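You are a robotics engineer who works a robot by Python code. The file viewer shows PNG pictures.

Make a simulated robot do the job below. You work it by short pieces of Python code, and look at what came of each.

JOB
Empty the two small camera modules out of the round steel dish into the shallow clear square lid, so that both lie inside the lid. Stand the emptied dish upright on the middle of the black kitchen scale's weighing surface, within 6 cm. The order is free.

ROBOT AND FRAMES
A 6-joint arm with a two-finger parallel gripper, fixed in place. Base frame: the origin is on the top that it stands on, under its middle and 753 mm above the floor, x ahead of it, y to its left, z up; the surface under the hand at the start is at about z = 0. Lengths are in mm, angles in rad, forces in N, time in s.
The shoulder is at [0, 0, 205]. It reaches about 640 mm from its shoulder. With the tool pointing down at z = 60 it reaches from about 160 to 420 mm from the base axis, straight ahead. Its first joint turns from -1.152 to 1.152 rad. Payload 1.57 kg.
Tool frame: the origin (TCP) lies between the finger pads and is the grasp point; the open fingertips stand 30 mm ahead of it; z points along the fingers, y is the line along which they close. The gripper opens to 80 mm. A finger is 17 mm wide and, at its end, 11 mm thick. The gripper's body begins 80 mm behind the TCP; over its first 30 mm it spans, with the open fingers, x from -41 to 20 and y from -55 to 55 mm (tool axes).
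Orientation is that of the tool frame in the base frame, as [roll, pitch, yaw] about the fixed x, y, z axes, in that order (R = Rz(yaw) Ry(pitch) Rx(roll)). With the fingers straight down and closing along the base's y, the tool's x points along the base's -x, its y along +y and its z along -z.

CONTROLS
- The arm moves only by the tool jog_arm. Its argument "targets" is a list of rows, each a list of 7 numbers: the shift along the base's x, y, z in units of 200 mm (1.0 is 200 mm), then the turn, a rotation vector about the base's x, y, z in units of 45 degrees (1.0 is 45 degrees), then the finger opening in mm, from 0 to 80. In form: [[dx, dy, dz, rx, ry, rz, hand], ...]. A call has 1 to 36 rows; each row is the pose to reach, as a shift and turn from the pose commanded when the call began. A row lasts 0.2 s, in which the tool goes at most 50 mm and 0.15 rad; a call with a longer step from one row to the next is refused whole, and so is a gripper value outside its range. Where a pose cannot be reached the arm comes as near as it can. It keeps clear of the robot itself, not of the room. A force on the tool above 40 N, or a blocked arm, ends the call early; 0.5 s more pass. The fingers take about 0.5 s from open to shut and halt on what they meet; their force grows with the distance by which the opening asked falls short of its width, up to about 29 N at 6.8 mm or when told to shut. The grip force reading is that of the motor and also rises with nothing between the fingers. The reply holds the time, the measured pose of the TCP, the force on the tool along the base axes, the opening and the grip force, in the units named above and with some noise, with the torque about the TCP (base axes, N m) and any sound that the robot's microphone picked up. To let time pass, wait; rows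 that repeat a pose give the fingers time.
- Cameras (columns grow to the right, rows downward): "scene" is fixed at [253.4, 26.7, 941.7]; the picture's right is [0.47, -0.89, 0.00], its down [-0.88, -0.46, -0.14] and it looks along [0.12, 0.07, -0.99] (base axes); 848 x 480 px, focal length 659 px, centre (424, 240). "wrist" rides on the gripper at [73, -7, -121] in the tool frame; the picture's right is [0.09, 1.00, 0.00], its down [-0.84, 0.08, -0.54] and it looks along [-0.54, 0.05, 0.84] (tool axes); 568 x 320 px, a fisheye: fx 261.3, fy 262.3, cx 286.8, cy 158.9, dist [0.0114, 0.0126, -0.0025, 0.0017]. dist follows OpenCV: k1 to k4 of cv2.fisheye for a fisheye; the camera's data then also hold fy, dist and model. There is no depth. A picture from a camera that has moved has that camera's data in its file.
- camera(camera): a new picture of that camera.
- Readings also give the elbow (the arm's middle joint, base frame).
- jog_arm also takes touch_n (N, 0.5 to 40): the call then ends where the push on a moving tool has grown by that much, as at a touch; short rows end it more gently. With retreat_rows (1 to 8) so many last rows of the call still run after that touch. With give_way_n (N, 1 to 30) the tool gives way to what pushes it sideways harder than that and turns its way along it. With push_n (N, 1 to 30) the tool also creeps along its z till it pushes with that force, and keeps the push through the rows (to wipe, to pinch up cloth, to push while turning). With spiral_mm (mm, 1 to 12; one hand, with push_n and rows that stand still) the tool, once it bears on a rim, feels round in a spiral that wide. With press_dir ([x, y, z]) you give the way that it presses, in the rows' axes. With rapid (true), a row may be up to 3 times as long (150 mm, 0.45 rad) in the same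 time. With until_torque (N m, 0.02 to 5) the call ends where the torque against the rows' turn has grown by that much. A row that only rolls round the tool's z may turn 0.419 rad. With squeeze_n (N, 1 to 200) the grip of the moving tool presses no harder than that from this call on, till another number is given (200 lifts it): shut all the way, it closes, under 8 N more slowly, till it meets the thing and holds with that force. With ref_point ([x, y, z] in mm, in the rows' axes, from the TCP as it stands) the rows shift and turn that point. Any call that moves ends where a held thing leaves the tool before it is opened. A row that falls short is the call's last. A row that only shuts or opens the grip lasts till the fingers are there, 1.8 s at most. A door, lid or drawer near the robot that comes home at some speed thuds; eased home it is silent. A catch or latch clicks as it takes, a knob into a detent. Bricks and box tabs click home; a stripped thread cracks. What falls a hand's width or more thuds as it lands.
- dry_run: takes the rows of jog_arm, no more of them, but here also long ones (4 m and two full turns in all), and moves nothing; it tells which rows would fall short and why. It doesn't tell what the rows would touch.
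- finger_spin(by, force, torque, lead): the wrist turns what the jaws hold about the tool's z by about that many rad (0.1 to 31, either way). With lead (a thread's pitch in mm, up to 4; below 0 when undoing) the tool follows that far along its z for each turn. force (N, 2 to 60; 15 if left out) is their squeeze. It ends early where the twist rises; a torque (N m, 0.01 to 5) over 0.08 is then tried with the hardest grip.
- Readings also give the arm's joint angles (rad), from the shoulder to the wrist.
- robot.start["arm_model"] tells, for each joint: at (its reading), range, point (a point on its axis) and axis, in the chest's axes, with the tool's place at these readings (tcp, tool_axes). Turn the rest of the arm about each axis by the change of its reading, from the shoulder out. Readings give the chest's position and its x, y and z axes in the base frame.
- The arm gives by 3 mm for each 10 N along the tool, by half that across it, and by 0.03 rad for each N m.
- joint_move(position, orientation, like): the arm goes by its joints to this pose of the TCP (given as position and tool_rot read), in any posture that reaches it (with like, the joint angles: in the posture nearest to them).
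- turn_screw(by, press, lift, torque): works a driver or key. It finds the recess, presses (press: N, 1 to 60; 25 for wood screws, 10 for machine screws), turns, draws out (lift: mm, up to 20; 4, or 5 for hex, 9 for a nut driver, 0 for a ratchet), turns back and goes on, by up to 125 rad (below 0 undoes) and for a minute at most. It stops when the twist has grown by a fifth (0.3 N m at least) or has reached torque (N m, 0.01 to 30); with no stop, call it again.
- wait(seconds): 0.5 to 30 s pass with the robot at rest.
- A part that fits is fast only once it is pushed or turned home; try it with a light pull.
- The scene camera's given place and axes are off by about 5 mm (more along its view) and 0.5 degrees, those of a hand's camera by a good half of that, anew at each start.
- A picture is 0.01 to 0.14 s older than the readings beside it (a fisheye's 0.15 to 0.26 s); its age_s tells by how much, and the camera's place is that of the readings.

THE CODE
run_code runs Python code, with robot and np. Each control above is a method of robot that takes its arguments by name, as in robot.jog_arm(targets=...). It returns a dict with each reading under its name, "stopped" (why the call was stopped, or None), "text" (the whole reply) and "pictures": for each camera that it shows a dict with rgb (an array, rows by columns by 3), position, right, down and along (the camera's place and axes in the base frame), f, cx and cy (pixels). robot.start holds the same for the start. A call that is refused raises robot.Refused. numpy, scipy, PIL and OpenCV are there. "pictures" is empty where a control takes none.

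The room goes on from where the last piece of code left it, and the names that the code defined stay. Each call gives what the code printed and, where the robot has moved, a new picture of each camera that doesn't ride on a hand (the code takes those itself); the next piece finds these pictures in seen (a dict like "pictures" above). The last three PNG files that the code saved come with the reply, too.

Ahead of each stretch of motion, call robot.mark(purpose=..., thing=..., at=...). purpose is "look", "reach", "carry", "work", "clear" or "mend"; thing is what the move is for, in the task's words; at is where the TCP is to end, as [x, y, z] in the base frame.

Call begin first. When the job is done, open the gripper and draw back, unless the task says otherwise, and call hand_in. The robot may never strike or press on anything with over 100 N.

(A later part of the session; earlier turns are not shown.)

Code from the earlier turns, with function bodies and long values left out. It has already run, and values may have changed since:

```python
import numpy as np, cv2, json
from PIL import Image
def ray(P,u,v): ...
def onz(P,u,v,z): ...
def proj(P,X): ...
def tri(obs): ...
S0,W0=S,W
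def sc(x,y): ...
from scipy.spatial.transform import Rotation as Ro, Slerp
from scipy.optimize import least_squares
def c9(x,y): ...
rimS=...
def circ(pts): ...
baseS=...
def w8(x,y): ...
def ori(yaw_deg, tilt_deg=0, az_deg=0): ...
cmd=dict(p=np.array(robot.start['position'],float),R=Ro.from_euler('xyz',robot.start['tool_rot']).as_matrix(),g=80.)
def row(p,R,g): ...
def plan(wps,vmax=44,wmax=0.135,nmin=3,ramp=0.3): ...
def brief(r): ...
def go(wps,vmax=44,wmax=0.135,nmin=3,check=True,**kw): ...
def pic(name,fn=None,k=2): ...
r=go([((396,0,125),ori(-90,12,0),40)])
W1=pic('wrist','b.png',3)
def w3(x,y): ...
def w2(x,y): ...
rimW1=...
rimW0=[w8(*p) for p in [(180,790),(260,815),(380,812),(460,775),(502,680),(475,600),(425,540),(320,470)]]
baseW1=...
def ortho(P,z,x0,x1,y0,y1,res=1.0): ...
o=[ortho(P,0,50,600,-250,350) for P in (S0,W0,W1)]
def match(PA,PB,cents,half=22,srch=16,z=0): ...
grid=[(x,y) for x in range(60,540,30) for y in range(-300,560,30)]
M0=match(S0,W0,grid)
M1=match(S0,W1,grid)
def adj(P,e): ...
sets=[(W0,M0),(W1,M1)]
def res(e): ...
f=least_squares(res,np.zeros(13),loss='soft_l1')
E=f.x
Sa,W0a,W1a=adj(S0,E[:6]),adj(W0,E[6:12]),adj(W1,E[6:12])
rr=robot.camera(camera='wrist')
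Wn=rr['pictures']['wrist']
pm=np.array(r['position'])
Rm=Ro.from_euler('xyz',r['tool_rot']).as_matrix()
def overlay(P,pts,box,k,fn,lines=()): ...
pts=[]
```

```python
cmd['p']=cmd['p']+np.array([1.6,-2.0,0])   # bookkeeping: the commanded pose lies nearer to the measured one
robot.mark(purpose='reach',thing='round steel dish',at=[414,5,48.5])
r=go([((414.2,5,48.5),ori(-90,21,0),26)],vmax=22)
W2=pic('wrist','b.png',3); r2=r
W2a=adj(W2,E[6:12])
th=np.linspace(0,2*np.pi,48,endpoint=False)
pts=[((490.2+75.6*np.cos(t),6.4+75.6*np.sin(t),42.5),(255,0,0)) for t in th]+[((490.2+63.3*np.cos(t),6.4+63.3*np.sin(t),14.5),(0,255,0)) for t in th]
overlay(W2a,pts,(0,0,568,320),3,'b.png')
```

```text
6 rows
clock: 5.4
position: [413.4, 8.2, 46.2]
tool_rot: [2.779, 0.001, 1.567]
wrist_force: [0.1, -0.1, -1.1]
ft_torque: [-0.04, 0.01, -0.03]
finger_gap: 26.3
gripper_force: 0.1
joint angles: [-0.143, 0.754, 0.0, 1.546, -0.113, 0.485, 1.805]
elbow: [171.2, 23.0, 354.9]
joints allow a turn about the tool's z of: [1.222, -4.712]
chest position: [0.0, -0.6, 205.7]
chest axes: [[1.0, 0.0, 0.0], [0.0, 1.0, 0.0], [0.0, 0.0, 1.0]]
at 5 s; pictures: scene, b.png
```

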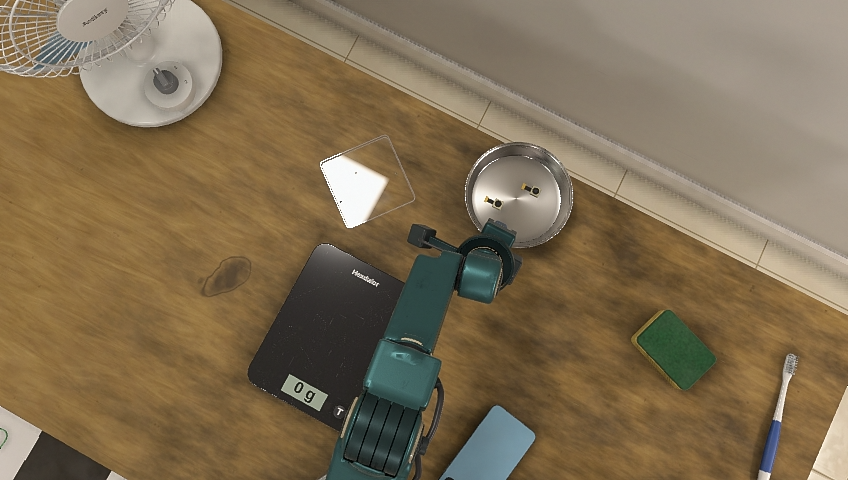

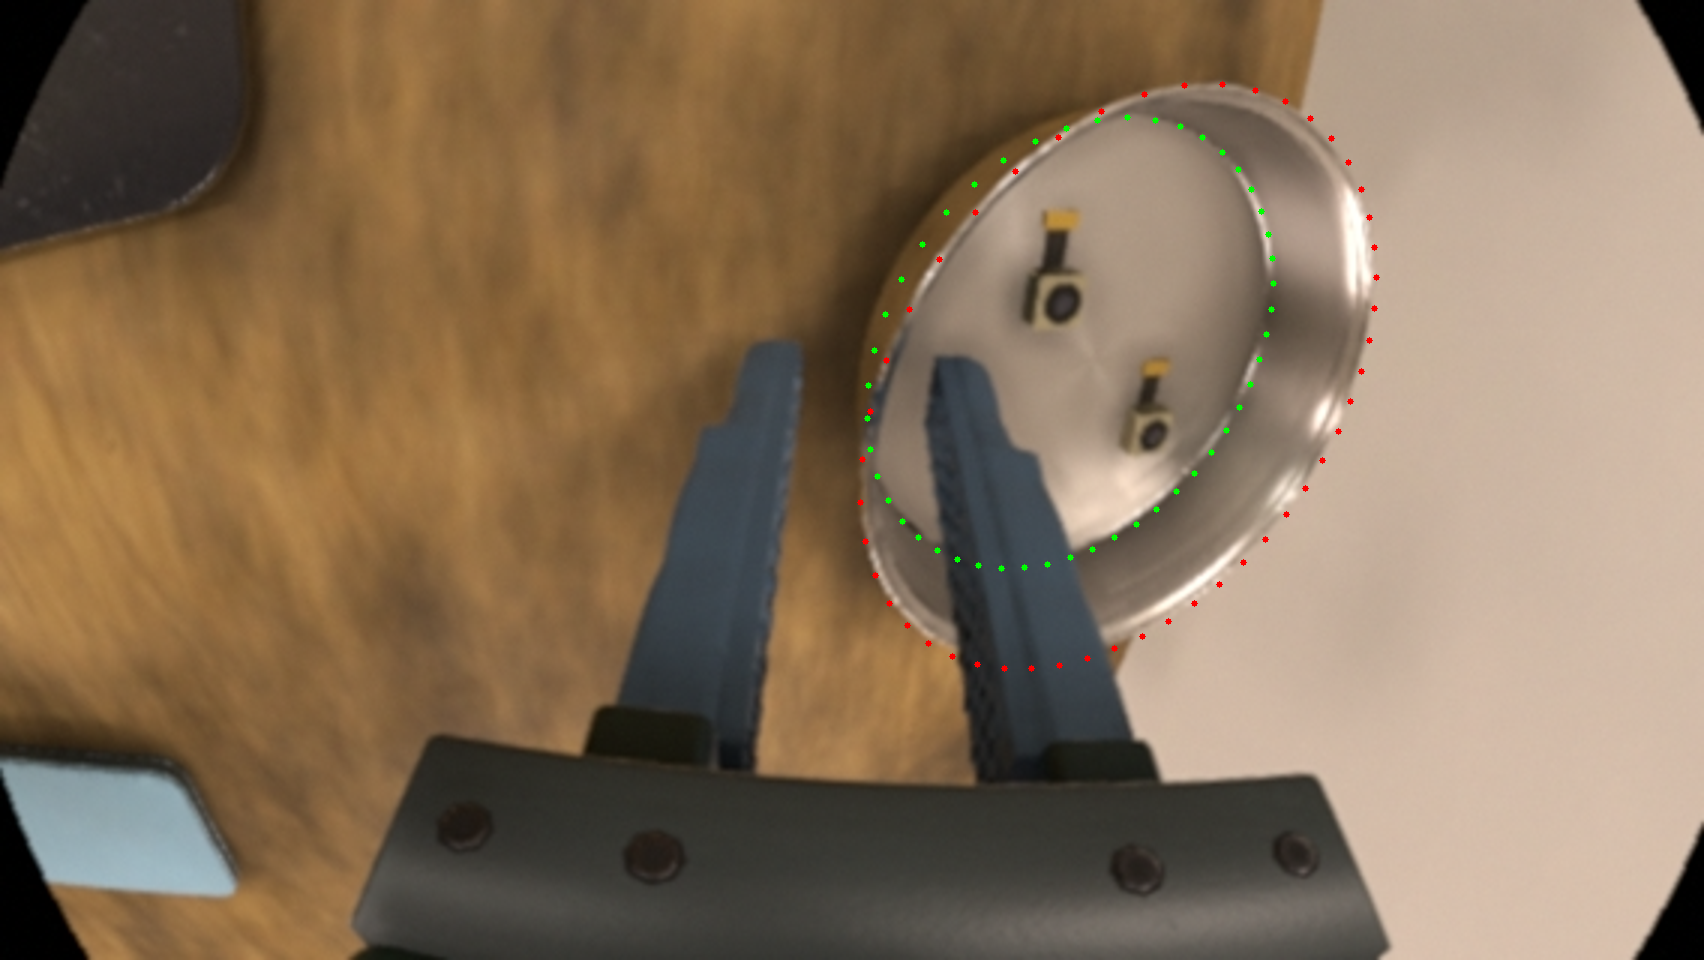

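```python
def grip(g,n=1,**kw):
    r=robot.jog_arm(targets=[[0,0,0,0,0,0,g]]*n,**kw); cmd['g']=g; print(r['text']); return r
r=grip(0)
W3=pic('wrist'); r3=r
overlay(adj(W3,E[6:12]),pts,(0,0,568,320),3,'b.png')
am=robot.start['arm_model']
def fk(q):
    p=np.array(am['tcp'],float); R=np.array(am['tool_axes']).T
    for i in range(6,-1,-1):
        ax=np.array(am['axis'][i]); 
        if not ax.any(): continue
        M=Ro.from_rotvec(ax/np.linalg.norm(ax)*(q[i]-am['at'][i])).as_matrix(); c=np.array(am['point'][i])
        p=c+M@(p-c); R=M@R
    return p+np.array(robot.start['chest position']),R
print(fk([-0.112, 0.672, 0.0, 1.204, -0.028, 1.059, 1.693])[0],fk(r2['joint angles'])[0],fk(r['joint angles'])[0])
```

```text
clock: 6.1
position: [413.8, 8.4, 46.3]
tool_rot: [2.777, 0.001, 1.569]
wrist_force: [0.9, 1.8, 1.4]
mean force: [0.47, 0.45, -0.05]
ft_torque: [-0.03, 0.02, 0.04]
finger_gap: 2.5
gripper_force: 29.4
joint angles: [-0.143, 0.754, 0.0, 1.546, -0.113, 0.483, 1.805]
elbow: [171.2, 23.0, 354.9]
joints allow a turn about the tool's z of: [1.222, -4.712]
chest position: [0.0, -0.6, 205.7]
chest axes: [[1.0, 0.0, 0.0], [0.0, 1.0, 0.0], [0.0, 0.0, 1.0]]
[397.85  -1.84 124.67] [413.47   6.92  47.15] [413.86   7.02  47.3 ]
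at 6 s; pictures: scene, b.png
```

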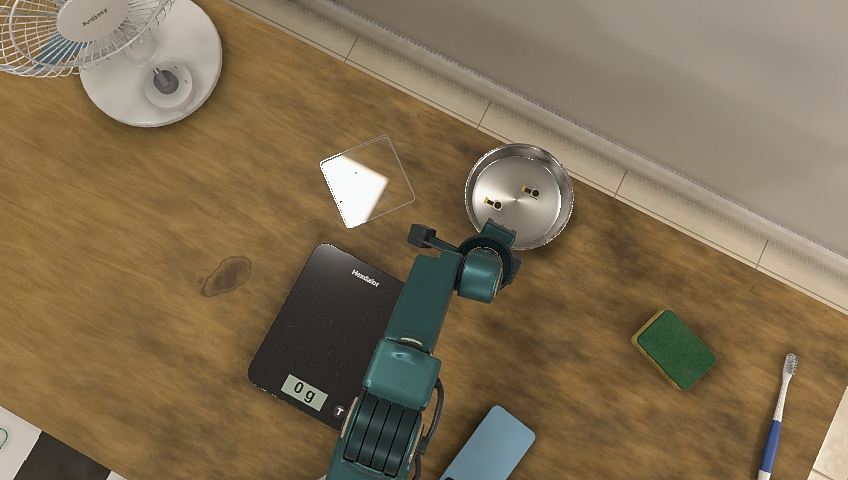

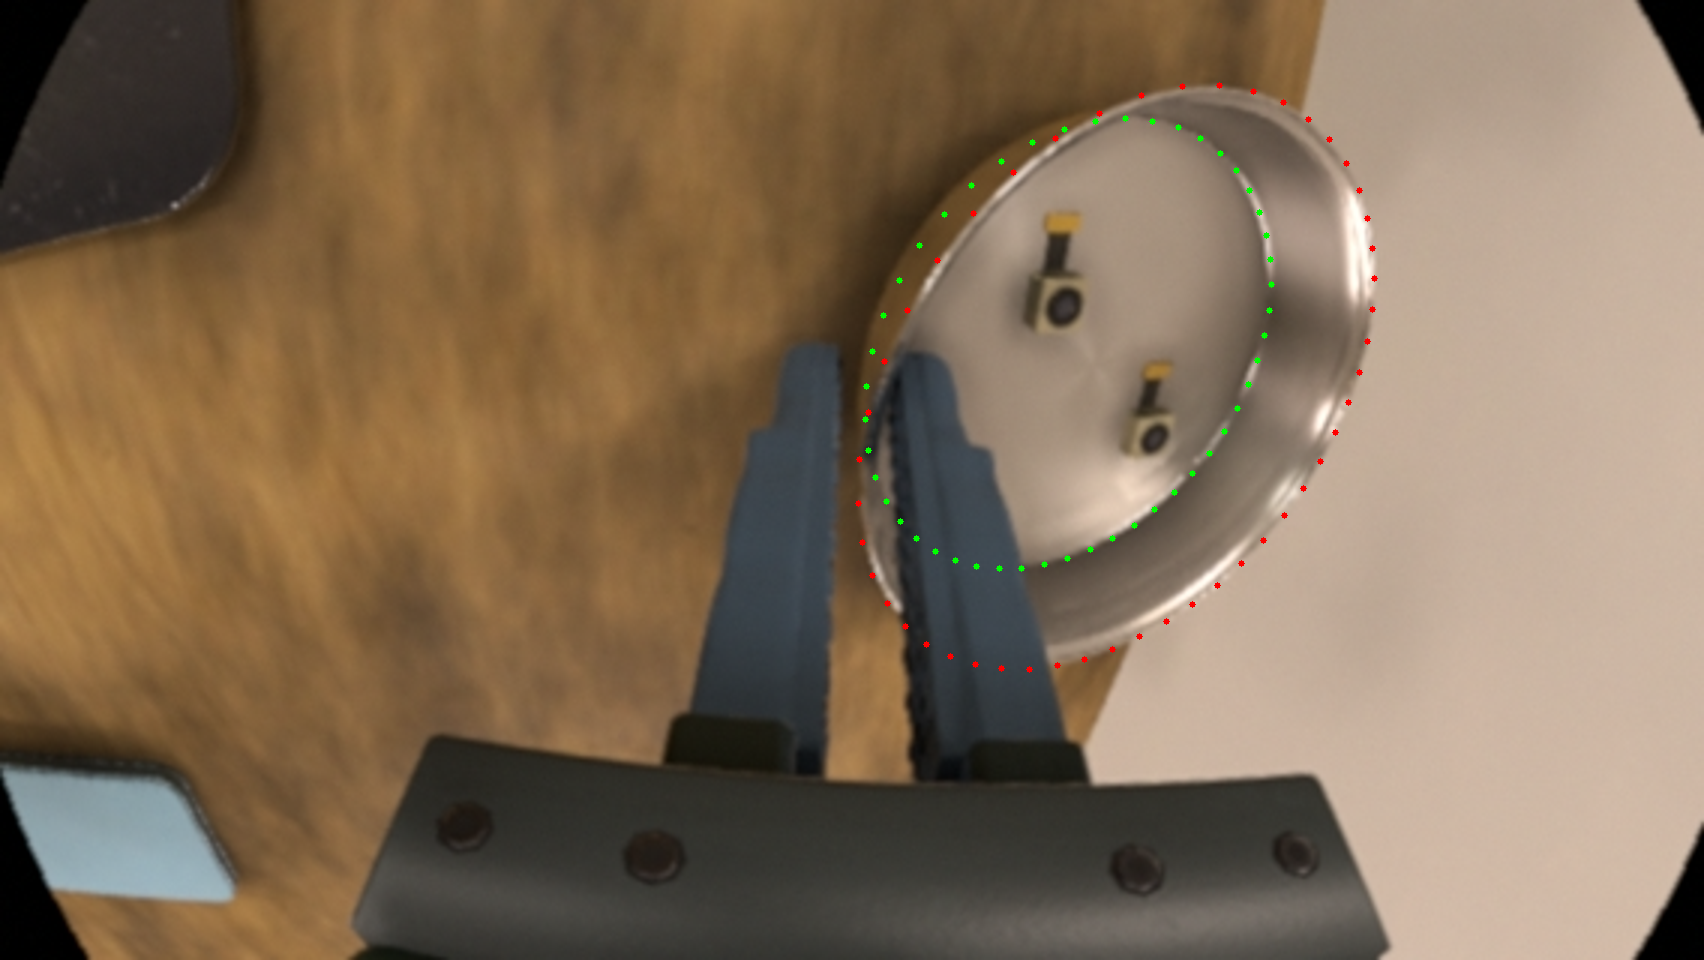

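```python
W3=pic('wrist'); print(W3['age_s'],W3['position'])
overlay(adj(W3,E[6:12]),pts,(0,0,568,320),3,'b.png')
wps=[((408,6,100),ori(-90,21,0),0),((300,35,112),ori(-42,21,48),0),((212,66,88),ori(0,21,90),0)]
rows=plan(wps,vmax=30,wmax=0.12); print(len(rows),robot.dry_run(targets=rows)['text'])
S3=pic('scene','a.png',2)
print([onz(Sa,u,v,z) for u,v,z in [(353,468,0),(353,468,40),(320,478,40),(388,478,40)]])
```

```text
0.176 [364.6  81.6 156.5]
23 every row is in reach
[array([52.93, 35.74,  0.  ]), array([61.71, 35.47, 40.  ]), array([30.58, 67.77, 40.  ]), array([ 71.89, -11.14,  40.  ])]
at 6 s; pictures: scene, b.png, a.png
```

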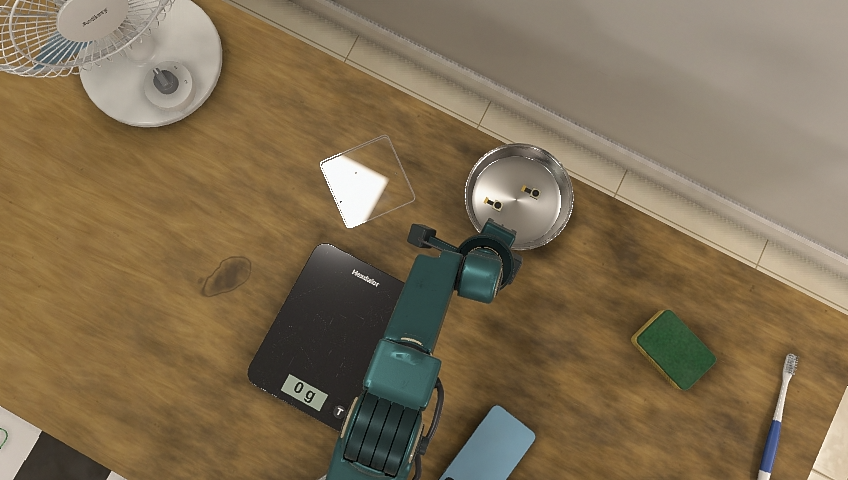

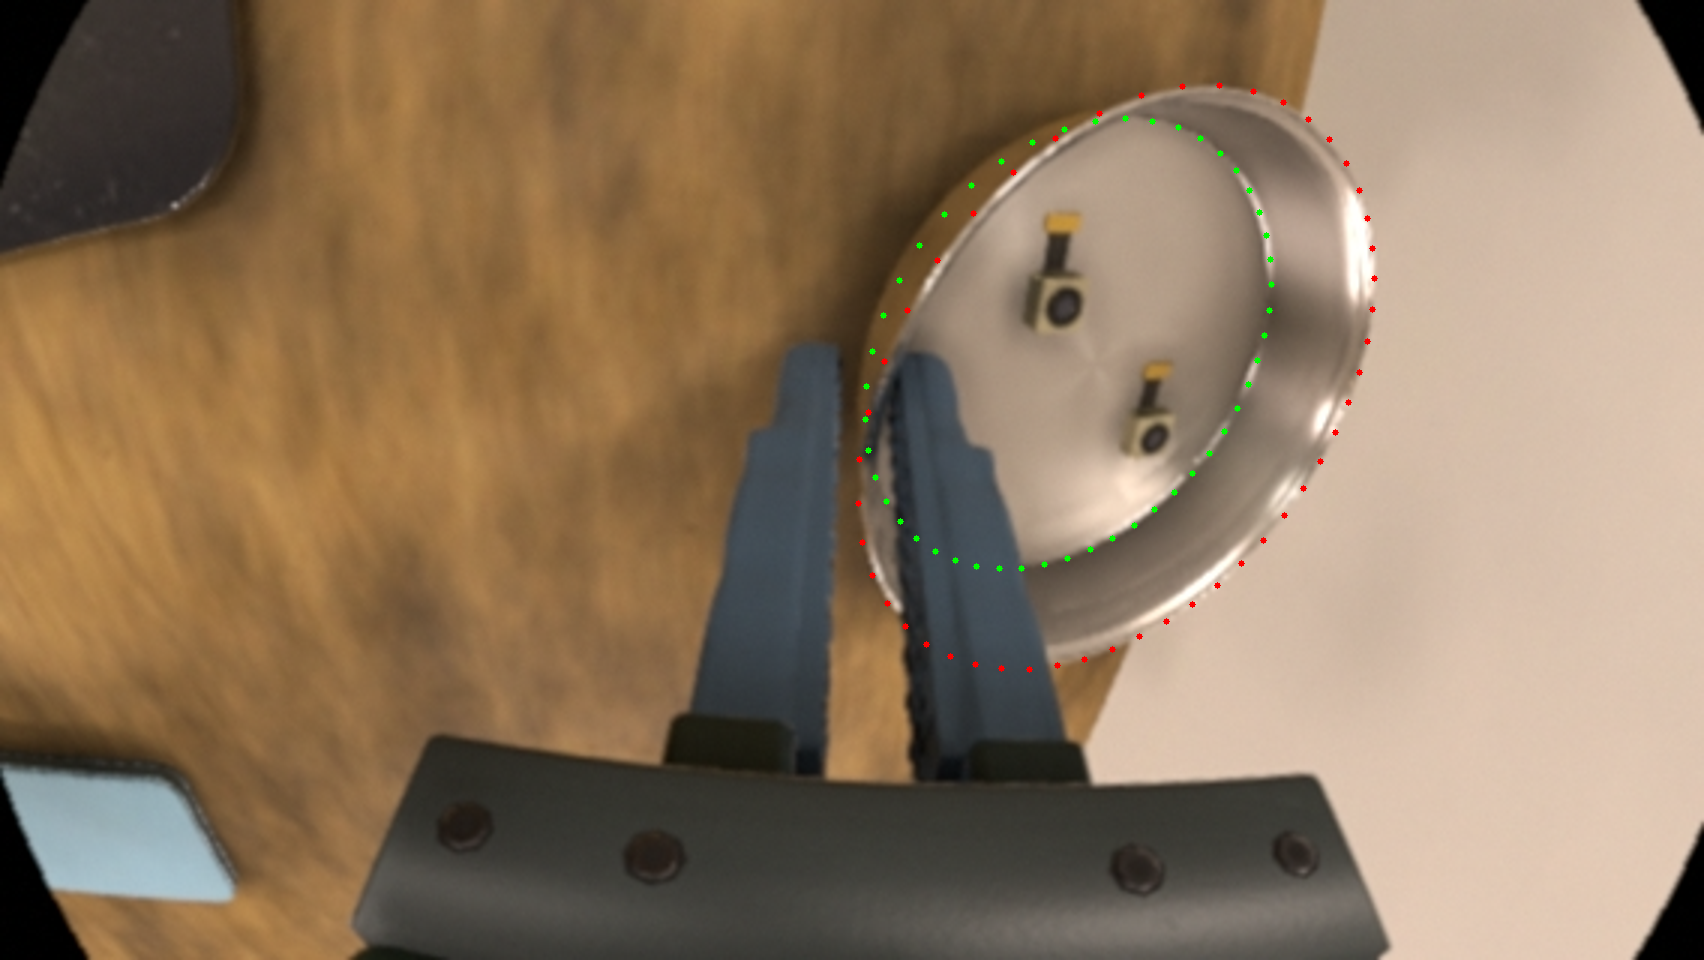

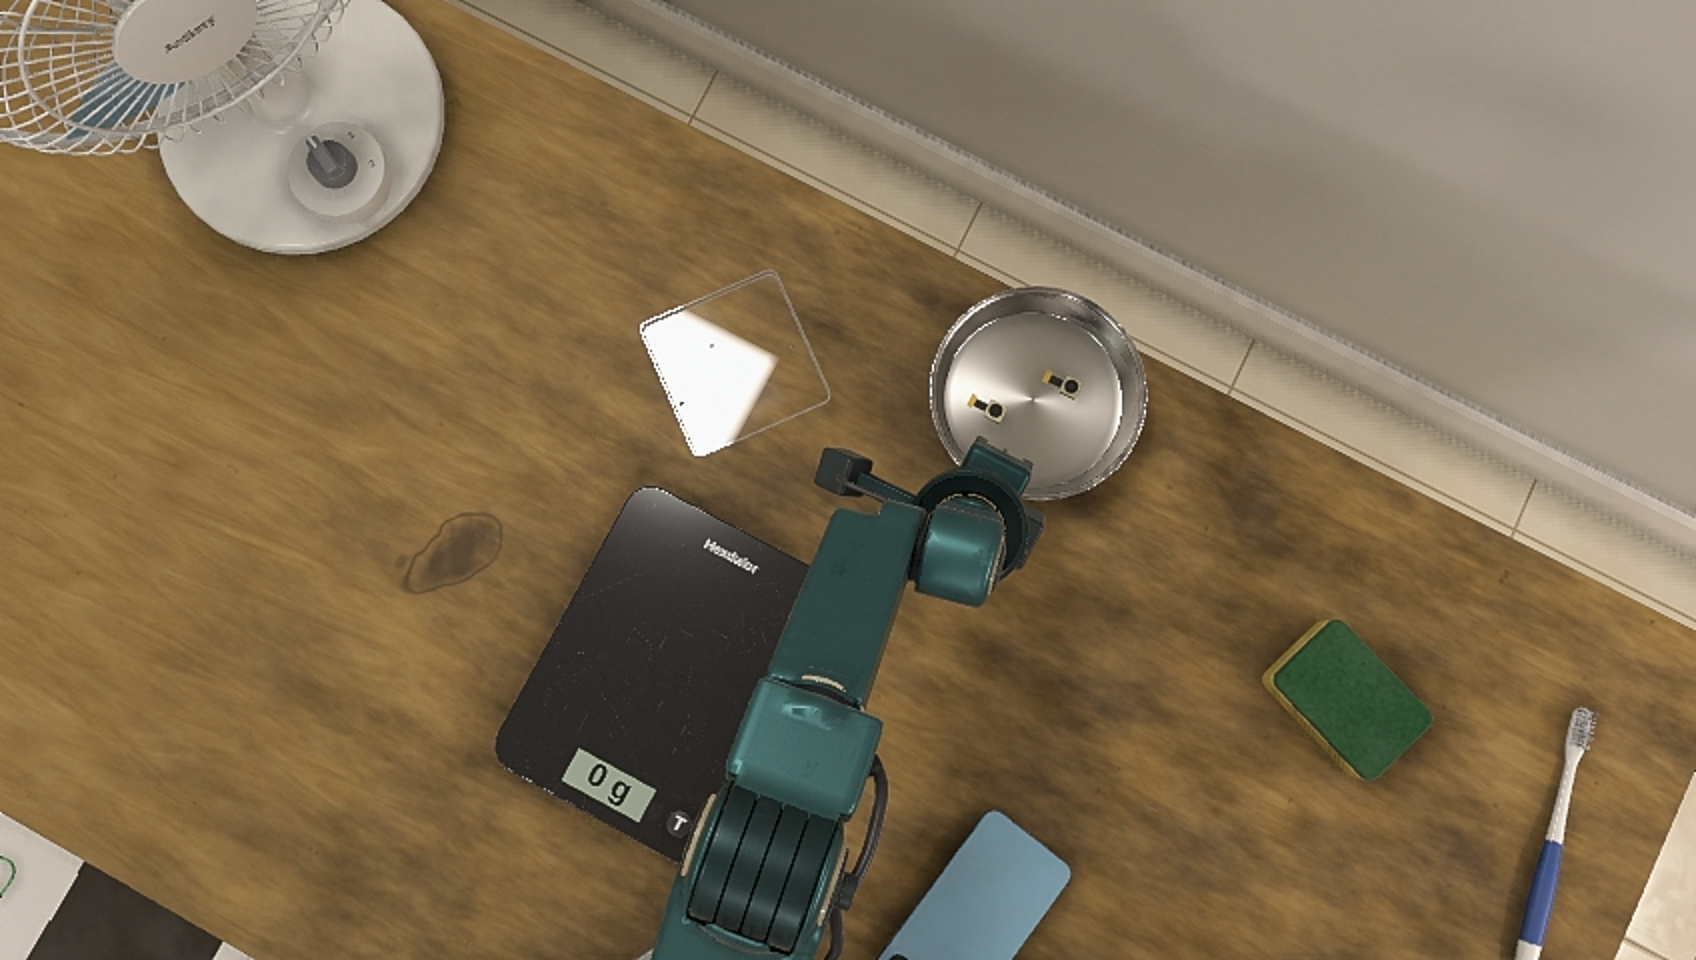

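```python
r=robot.wait(seconds=0.5); print(r['text'])
W3=pic('wrist'); print(W3['age_s'],W3['position']); r3=r
overlay(adj(W3,E[6:12]),pts,(0,0,568,320),3,'b.png')
```

```text
clock: 6.6
position: [413.8, 8.4, 46.3]
tool_rot: [2.779, 0.001, 1.569]
wrist_force: [2.0, 0.3, 1.2]
mean force: [1.24, 0.4, 0.82]
ft_torque: [0.03, 0.02, 0.08]
finger_gap: 2.5
gripper_force: 29.5
joint angles: [-0.143, 0.754, 0.0, 1.545, -0.113, 0.487, 1.803]
elbow: [171.2, 23.0, 354.9]
chest position: [0.0, -0.6, 205.7]
chest axes: [[1.0, 0.0, 0.0], [0.0, 1.0, 0.0], [0.0, 0.0, 1.0]]
0.186 [364.6  81.6 156.5]
at 7 s; pictures: scene, b.png
```

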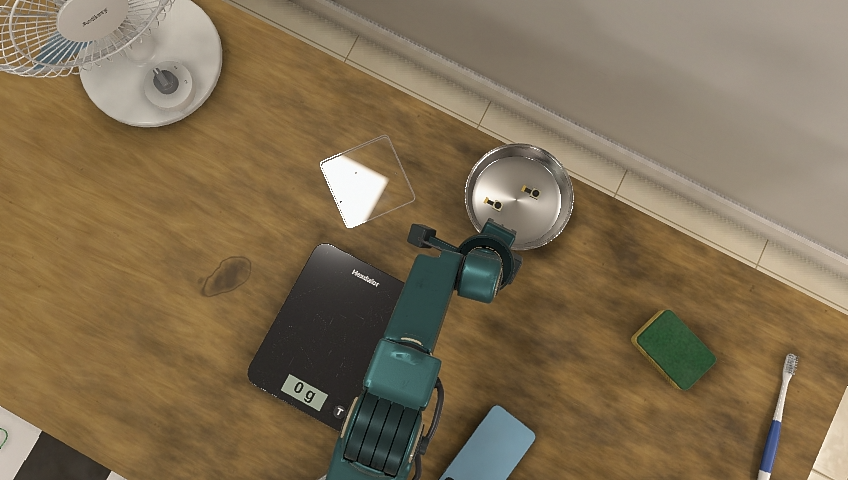

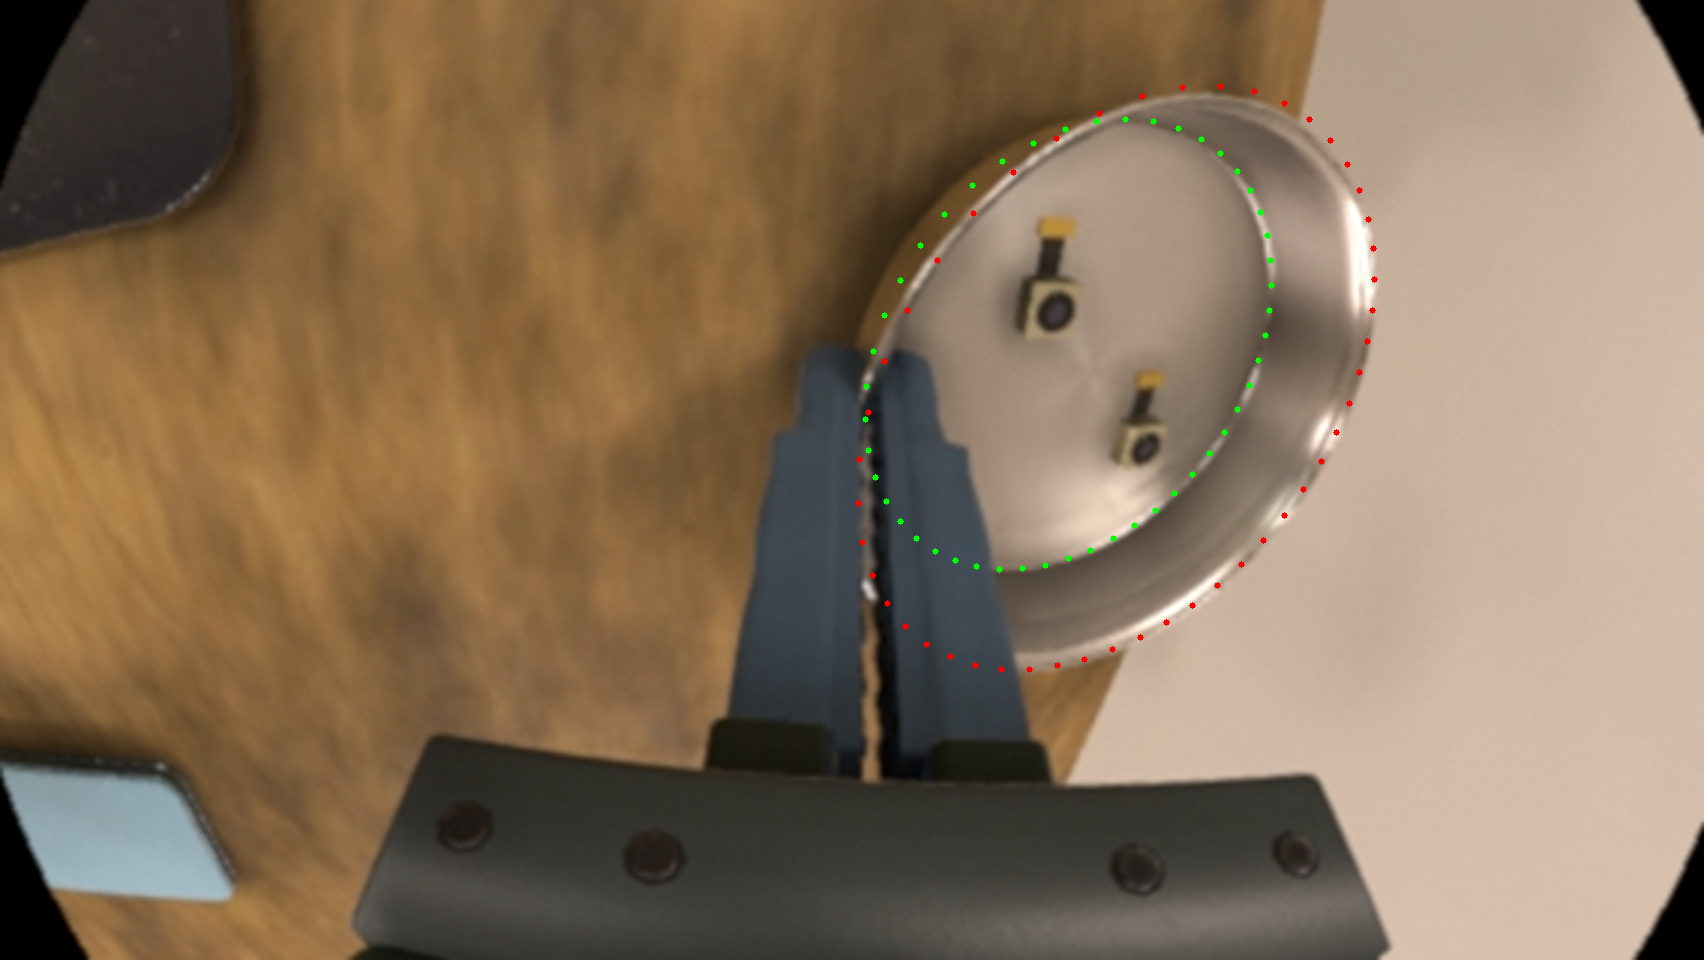

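```python
robot.mark(purpose='carry',thing='round steel dish',at=[210,67,67])
r=go([((404,8,100),ori(-90,21,0),0)],vmax=18)
W4=pic('wrist'); r4=r
Image.fromarray(np.hstack([W3['rgb'][10:250,260:480],W4['rgb'][10:250,260:480]])).resize((1760,960),Image.BICUBIC).save('b.png')
```

```text
6 rows
clock: 8.7
position: [403.1, 10.0, 98.2]
tool_rot: [2.774, 0.0, 1.568]
wrist_force: [0.4, 0.3, -2.2]
ft_torque: [0.04, 0.23, -0.02]
finger_gap: 2.5
gripper_force: 29.0
joint angles: [-0.159, 0.592, 0.0, 1.553, -0.098, 0.637, 1.798]
elbow: [142.4, 23.4, 379.3]
joints allow a turn about the tool's z of: [1.222, -4.712]
chest position: [0.0, -0.6, 205.7]
chest axes: [[1.0, 0.0, 0.0], [0.0, 1.0, 0.0], [0.0, 0.0, 1.0]]
at 9 s; pictures: scene, b.png
```

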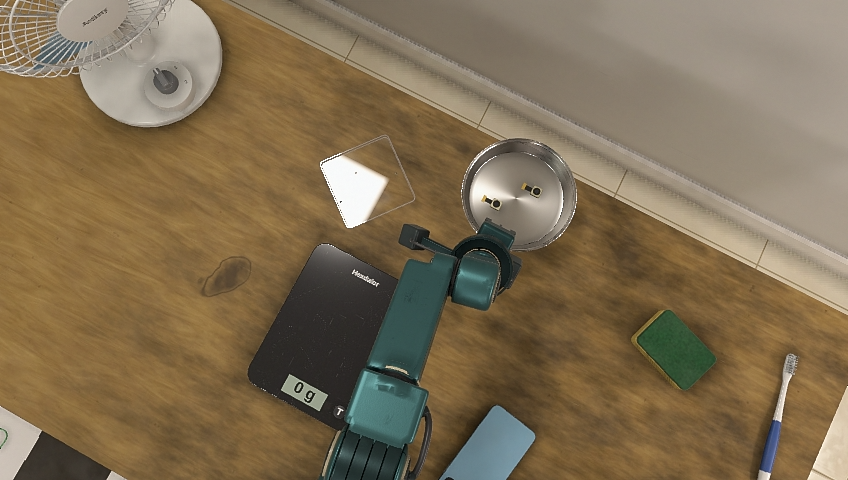

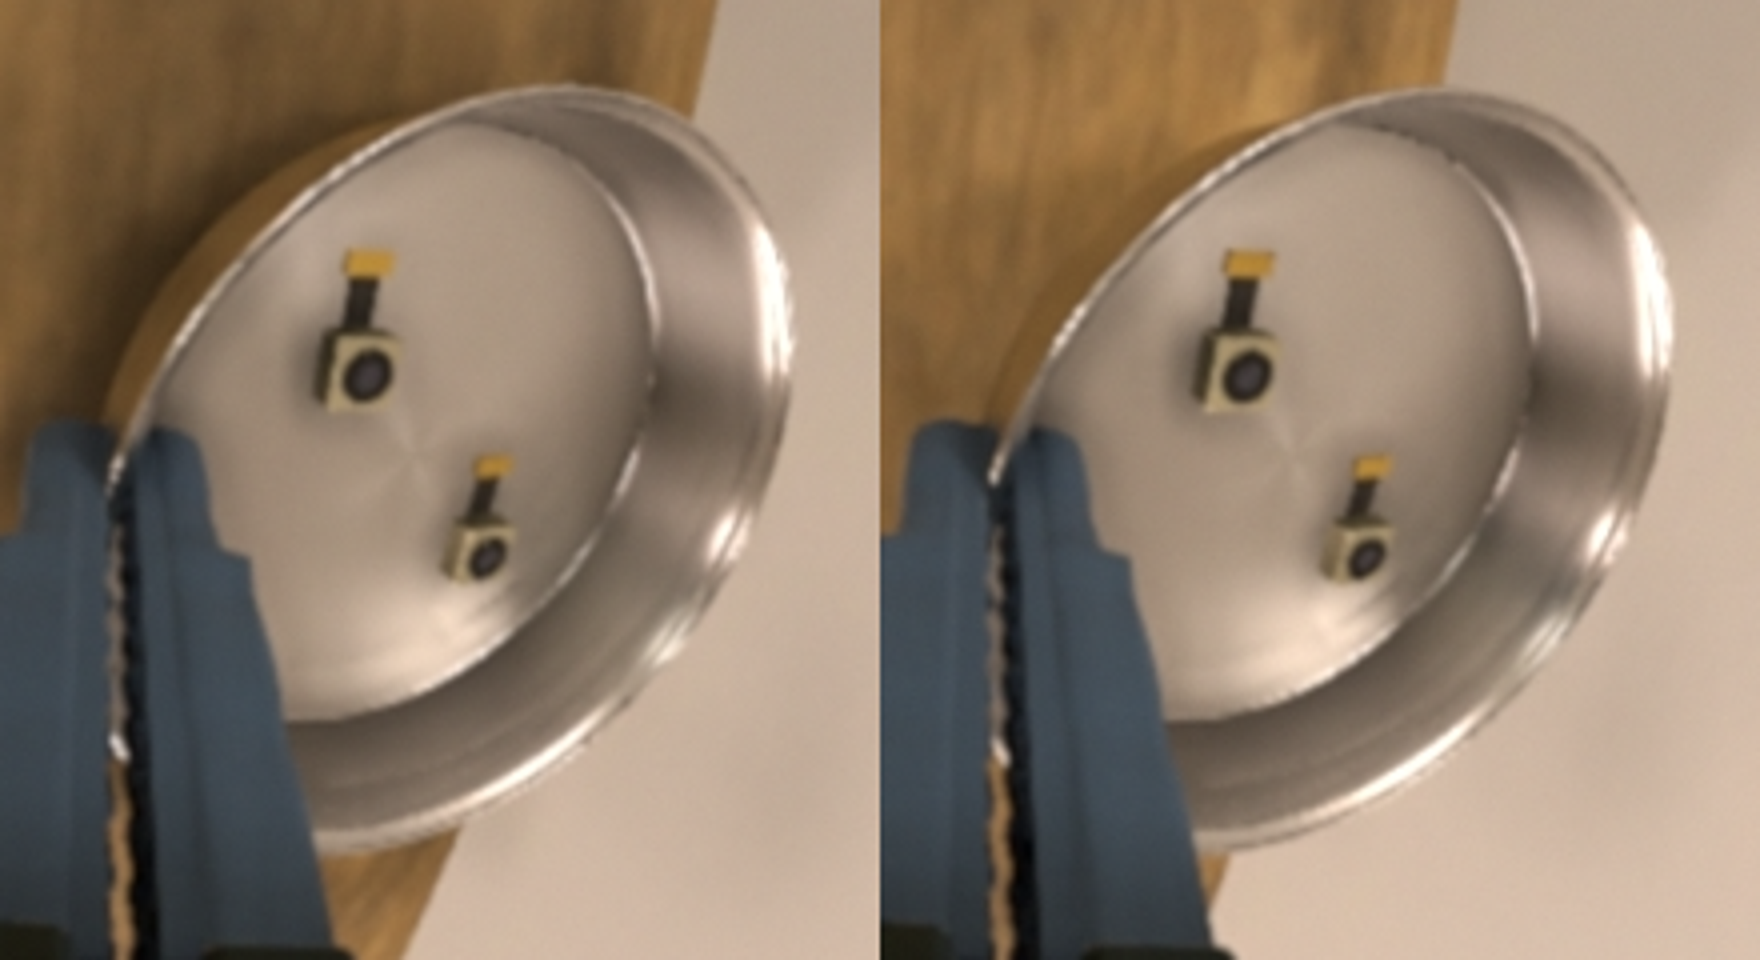

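```python
r=go([((300,40,106),ori(-42,21,48),0),((210,67,79),ori(0,21,90),0)],vmax=32,wmax=0.125)
W5=pic('wrist','b.png',3); r5=r
```

```text
16 rows
clock: 12.3
position: [208.7, 68.5, 78.2]
tool_rot: [2.779, 0.003, 3.14]
wrist_force: [0.0, -0.6, -3.8]
ft_torque: [-0.25, 0.02, -0.03]
finger_gap: 2.5
gripper_force: 29.1
joint angles: [-0.134, 0.23, 0.0, 2.18, 0.538, 0.752, -0.265]
elbow: [78.3, 11.6, 422.1]
joints allow a turn about the tool's z of: [3.142, -2.618]
chest position: [0.0, -0.6, 205.7]
chest axes: [[1.0, 0.0, 0.0], [0.0, 1.0, 0.0], [0.0, 0.0, 1.0]]
at 12 s; pictures: scene, b.png
```

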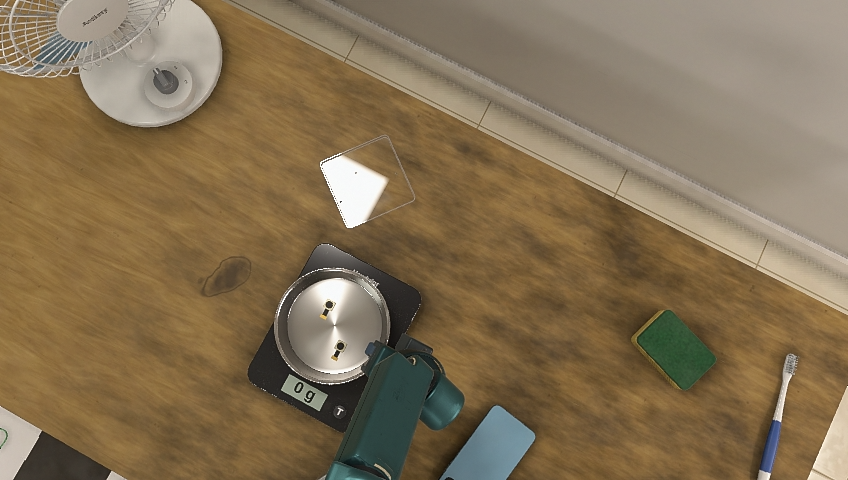

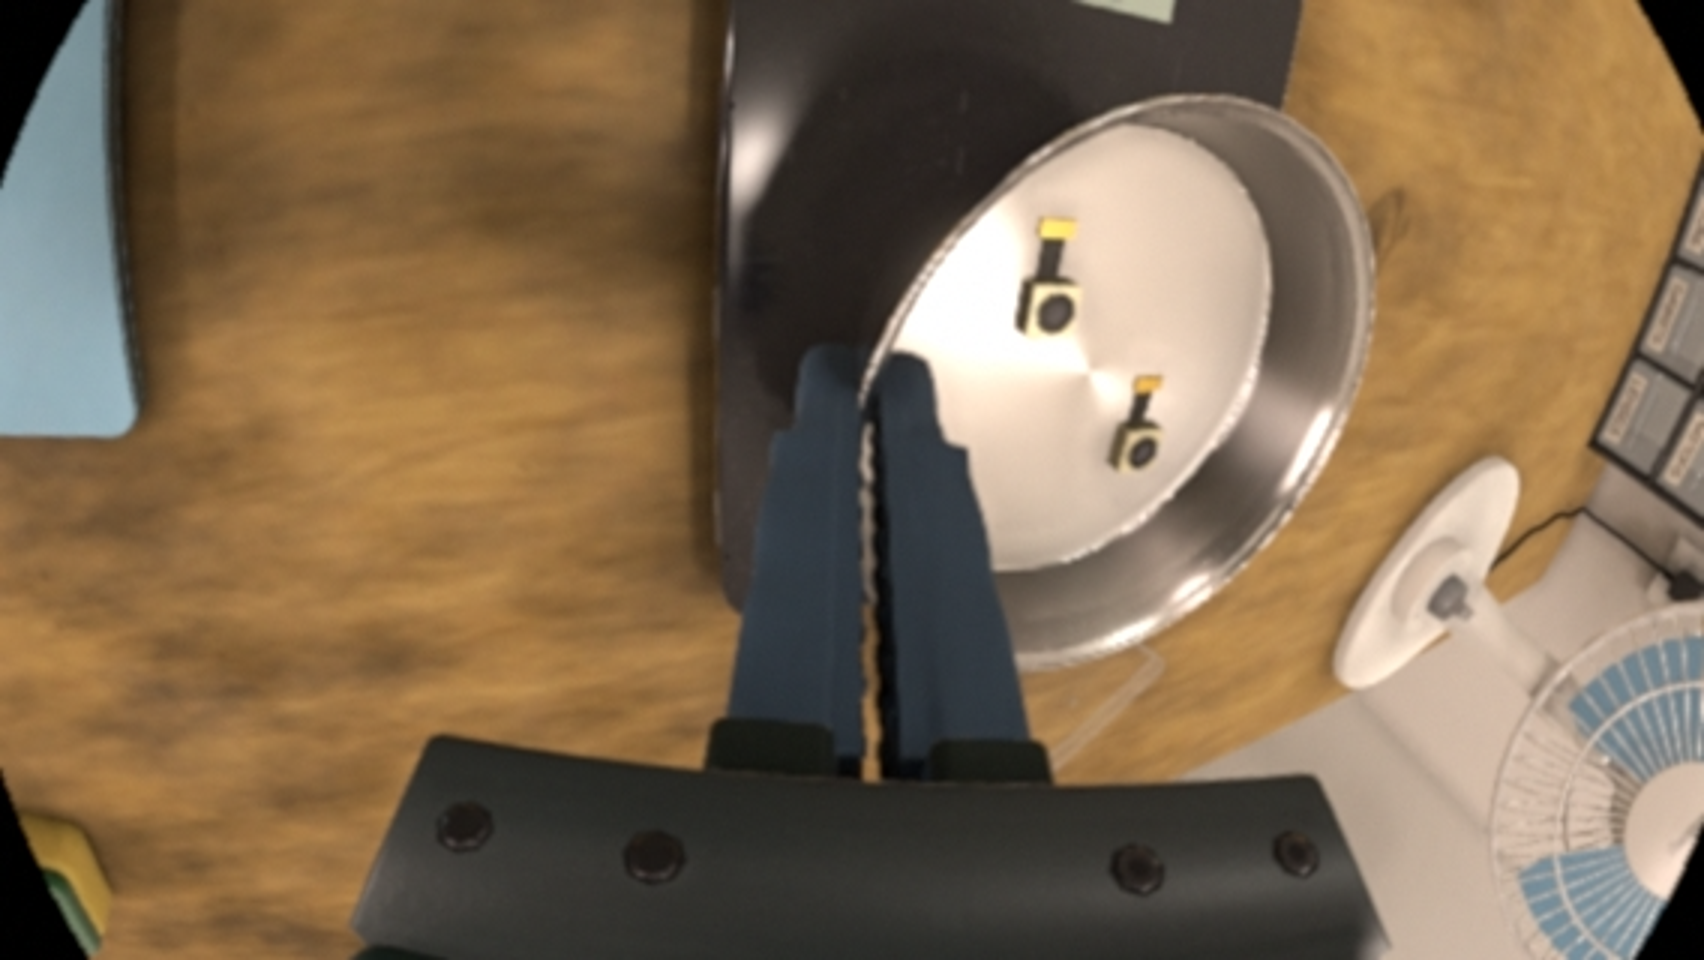

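```python
rows=[[0,0,-d/200,0,0,0,0] for d in (3,6.5,9,10.8,12.2,13.5,14.8,16)]
r=robot.jog_arm(targets=rows,touch_n=3); print(r['text'])
if r['stopped']: cmd['p']=np.array([cmd['p'][0],cmd['p'][1],r['position'][2]])
else: cmd['p']=cmd['p']+[0,0,-16]
S6=pic('scene'); Image.fromarray(S6['rgb']).crop((220,220,460,460)).resize((960,960),Image.LANCZOS).save('a.png')
```

```text
clock: 14.5
position: [209.1, 70.2, 64.6]
tool_rot: [2.779, -0.002, 3.14]
wrist_force: [0.3, -0.2, -3.5]
ft_torque: [-0.23, 0.02, 0.01]
finger_gap: 2.5
gripper_force: 29.0
joint angles: [-0.131, 0.286, 0.0, 2.192, 0.579, 0.7, -0.323]
elbow: [88.6, 9.6, 414.2]
joints allow a turn about the tool's z of: [3.316, -2.618]
chest position: [0.0, -0.6, 205.7]
chest axes: [[1.0, 0.0, 0.0], [0.0, 1.0, 0.0], [0.0, 0.0, 1.0]]
stopped in row 8: the force on the tool changed by as much as was asked; the commanded pose now lies on the row's line, as far along as the tool got
at 14 s; pictures: scene, a.png
```

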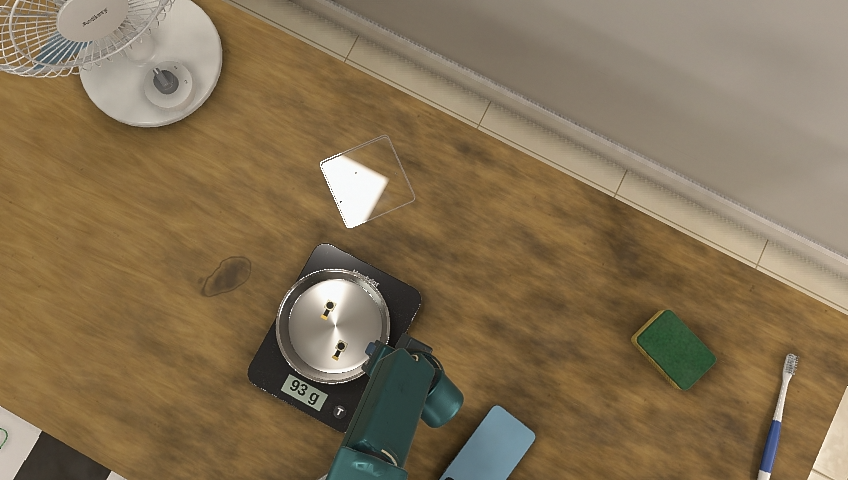

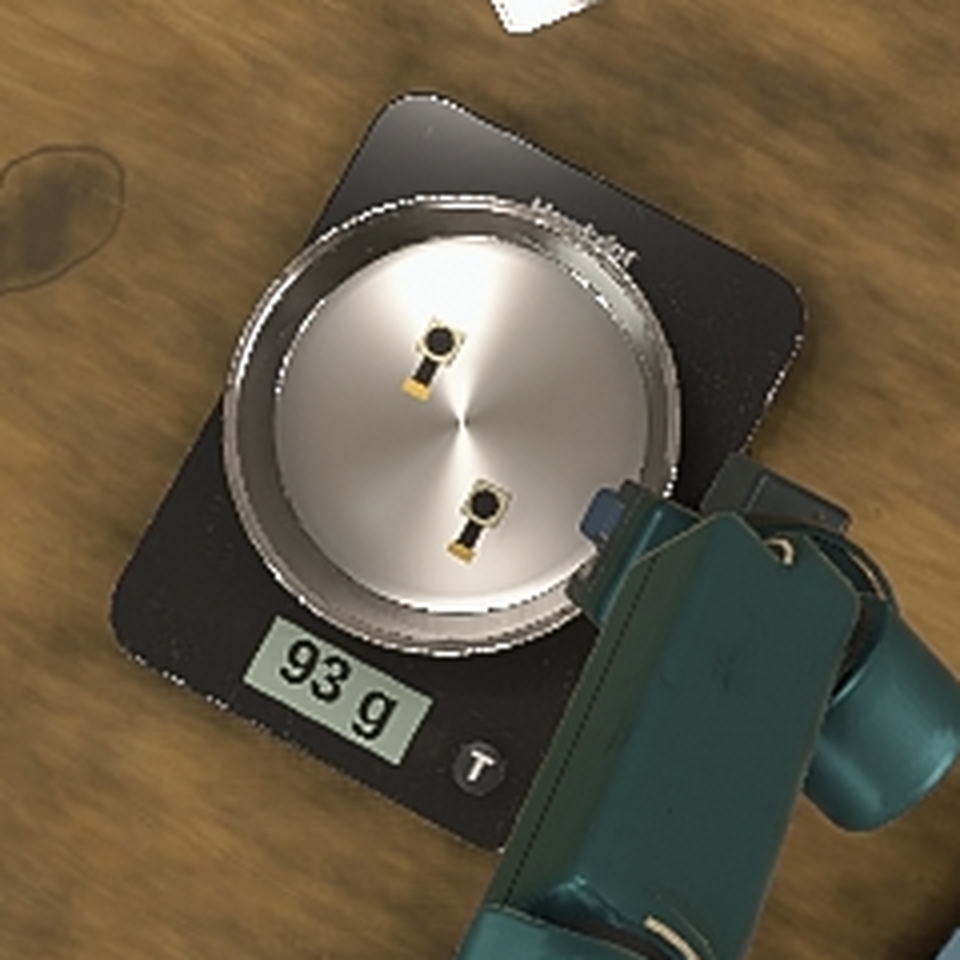

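```python
def s4(x,y): return (220+x/4-0.5,220+y/4-0.5)
m1=onz(Sa,*s4(485,502),39.5); t1=onz(Sa,*s4(461,552),34); m2=onz(Sa,*s4(440,341),39.5); t2=onz(Sa,*s4(417,390),34)
print(m1,t1,m2,t2,onz(Sa,*s4(463,423),33.5),np.degrees(np.arctan2(*(m1-t1)[1::-1])),np.degrees(np.arctan2(*(m2-t2)[1::-1])))
robot.mark(purpose='clear',thing='round steel dish',at=[208,58,102])
r=grip(24)
robot.mark(purpose='reach',thing='first camera module',at=[float(m1[0]),float(m1[1]),65])
r=go([((209,57,101),ori(0,19,90),26),((200,85,116),ori(0,10,90),28),((m1[0],m1[1],95),ori(0),28)],vmax=26)
W7=pic('wrist','b.png',3); r7=r
S7=pic('scene'); Image.fromarray(S7['rgb']).crop((220,220,460,460)).resize((960,960),Image.LANCZOS).save('a.png')
```

```text
[194.15 126.15  39.5 ] [175.34 125.94  34.  ] [234.5  165.61  39.5 ] [216.12 165.38  34.  ] [213.57 146.18  33.5 ] 0.6547716238691959 0.7026057502091618
clock: 15.0
position: [209.1, 70.2, 64.7]
tool_rot: [2.779, -0.002, 3.14]
wrist_force: [0.0, 0.4, -1.1]
mean force: [0.08, -0.08, -0.84]
ft_torque: [0.03, 0.0, -0.02]
finger_gap: 24.5
gripper_force: 0.1
joint angles: [-0.133, 0.284, 0.0, 2.194, 0.579, 0.698, -0.321]
elbow: [89.2, 7.9, 417.8]
joints allow a turn about the tool's z of: [3.316, -2.618]
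chest position: [0.0, -0.6, 205.7]
chest axes: [[1.0, 0.0, 0.0], [0.0, 1.0, 0.0], [0.0, 0.0, 1.0]]
8 rows
clock: 17.1
position: [193.5, 128.4, 94.1]
tool_rot: [-3.134, 0.0, 3.139]
wrist_force: [0.2, -0.5, -0.2]
ft_torque: [0.02, 0.0, -0.05]
finger_gap: 27.3
gripper_force: 0.2
joint angles: [-0.764, 0.213, 0.0, 2.105, -0.005, 0.829, 0.77]
elbow: [50.9, 46.4, 422.8]
joints allow a turn about the tool's z of: [2.269, -3.665]
chest position: [0.0, -0.6, 205.7]
chest axes: [[1.0, 0.0, 0.0], [0.0, 1.0, 0.0], [0.0, 0.0, 1.0]]
at 17 s; pictures: scene, b.png, a.png
```

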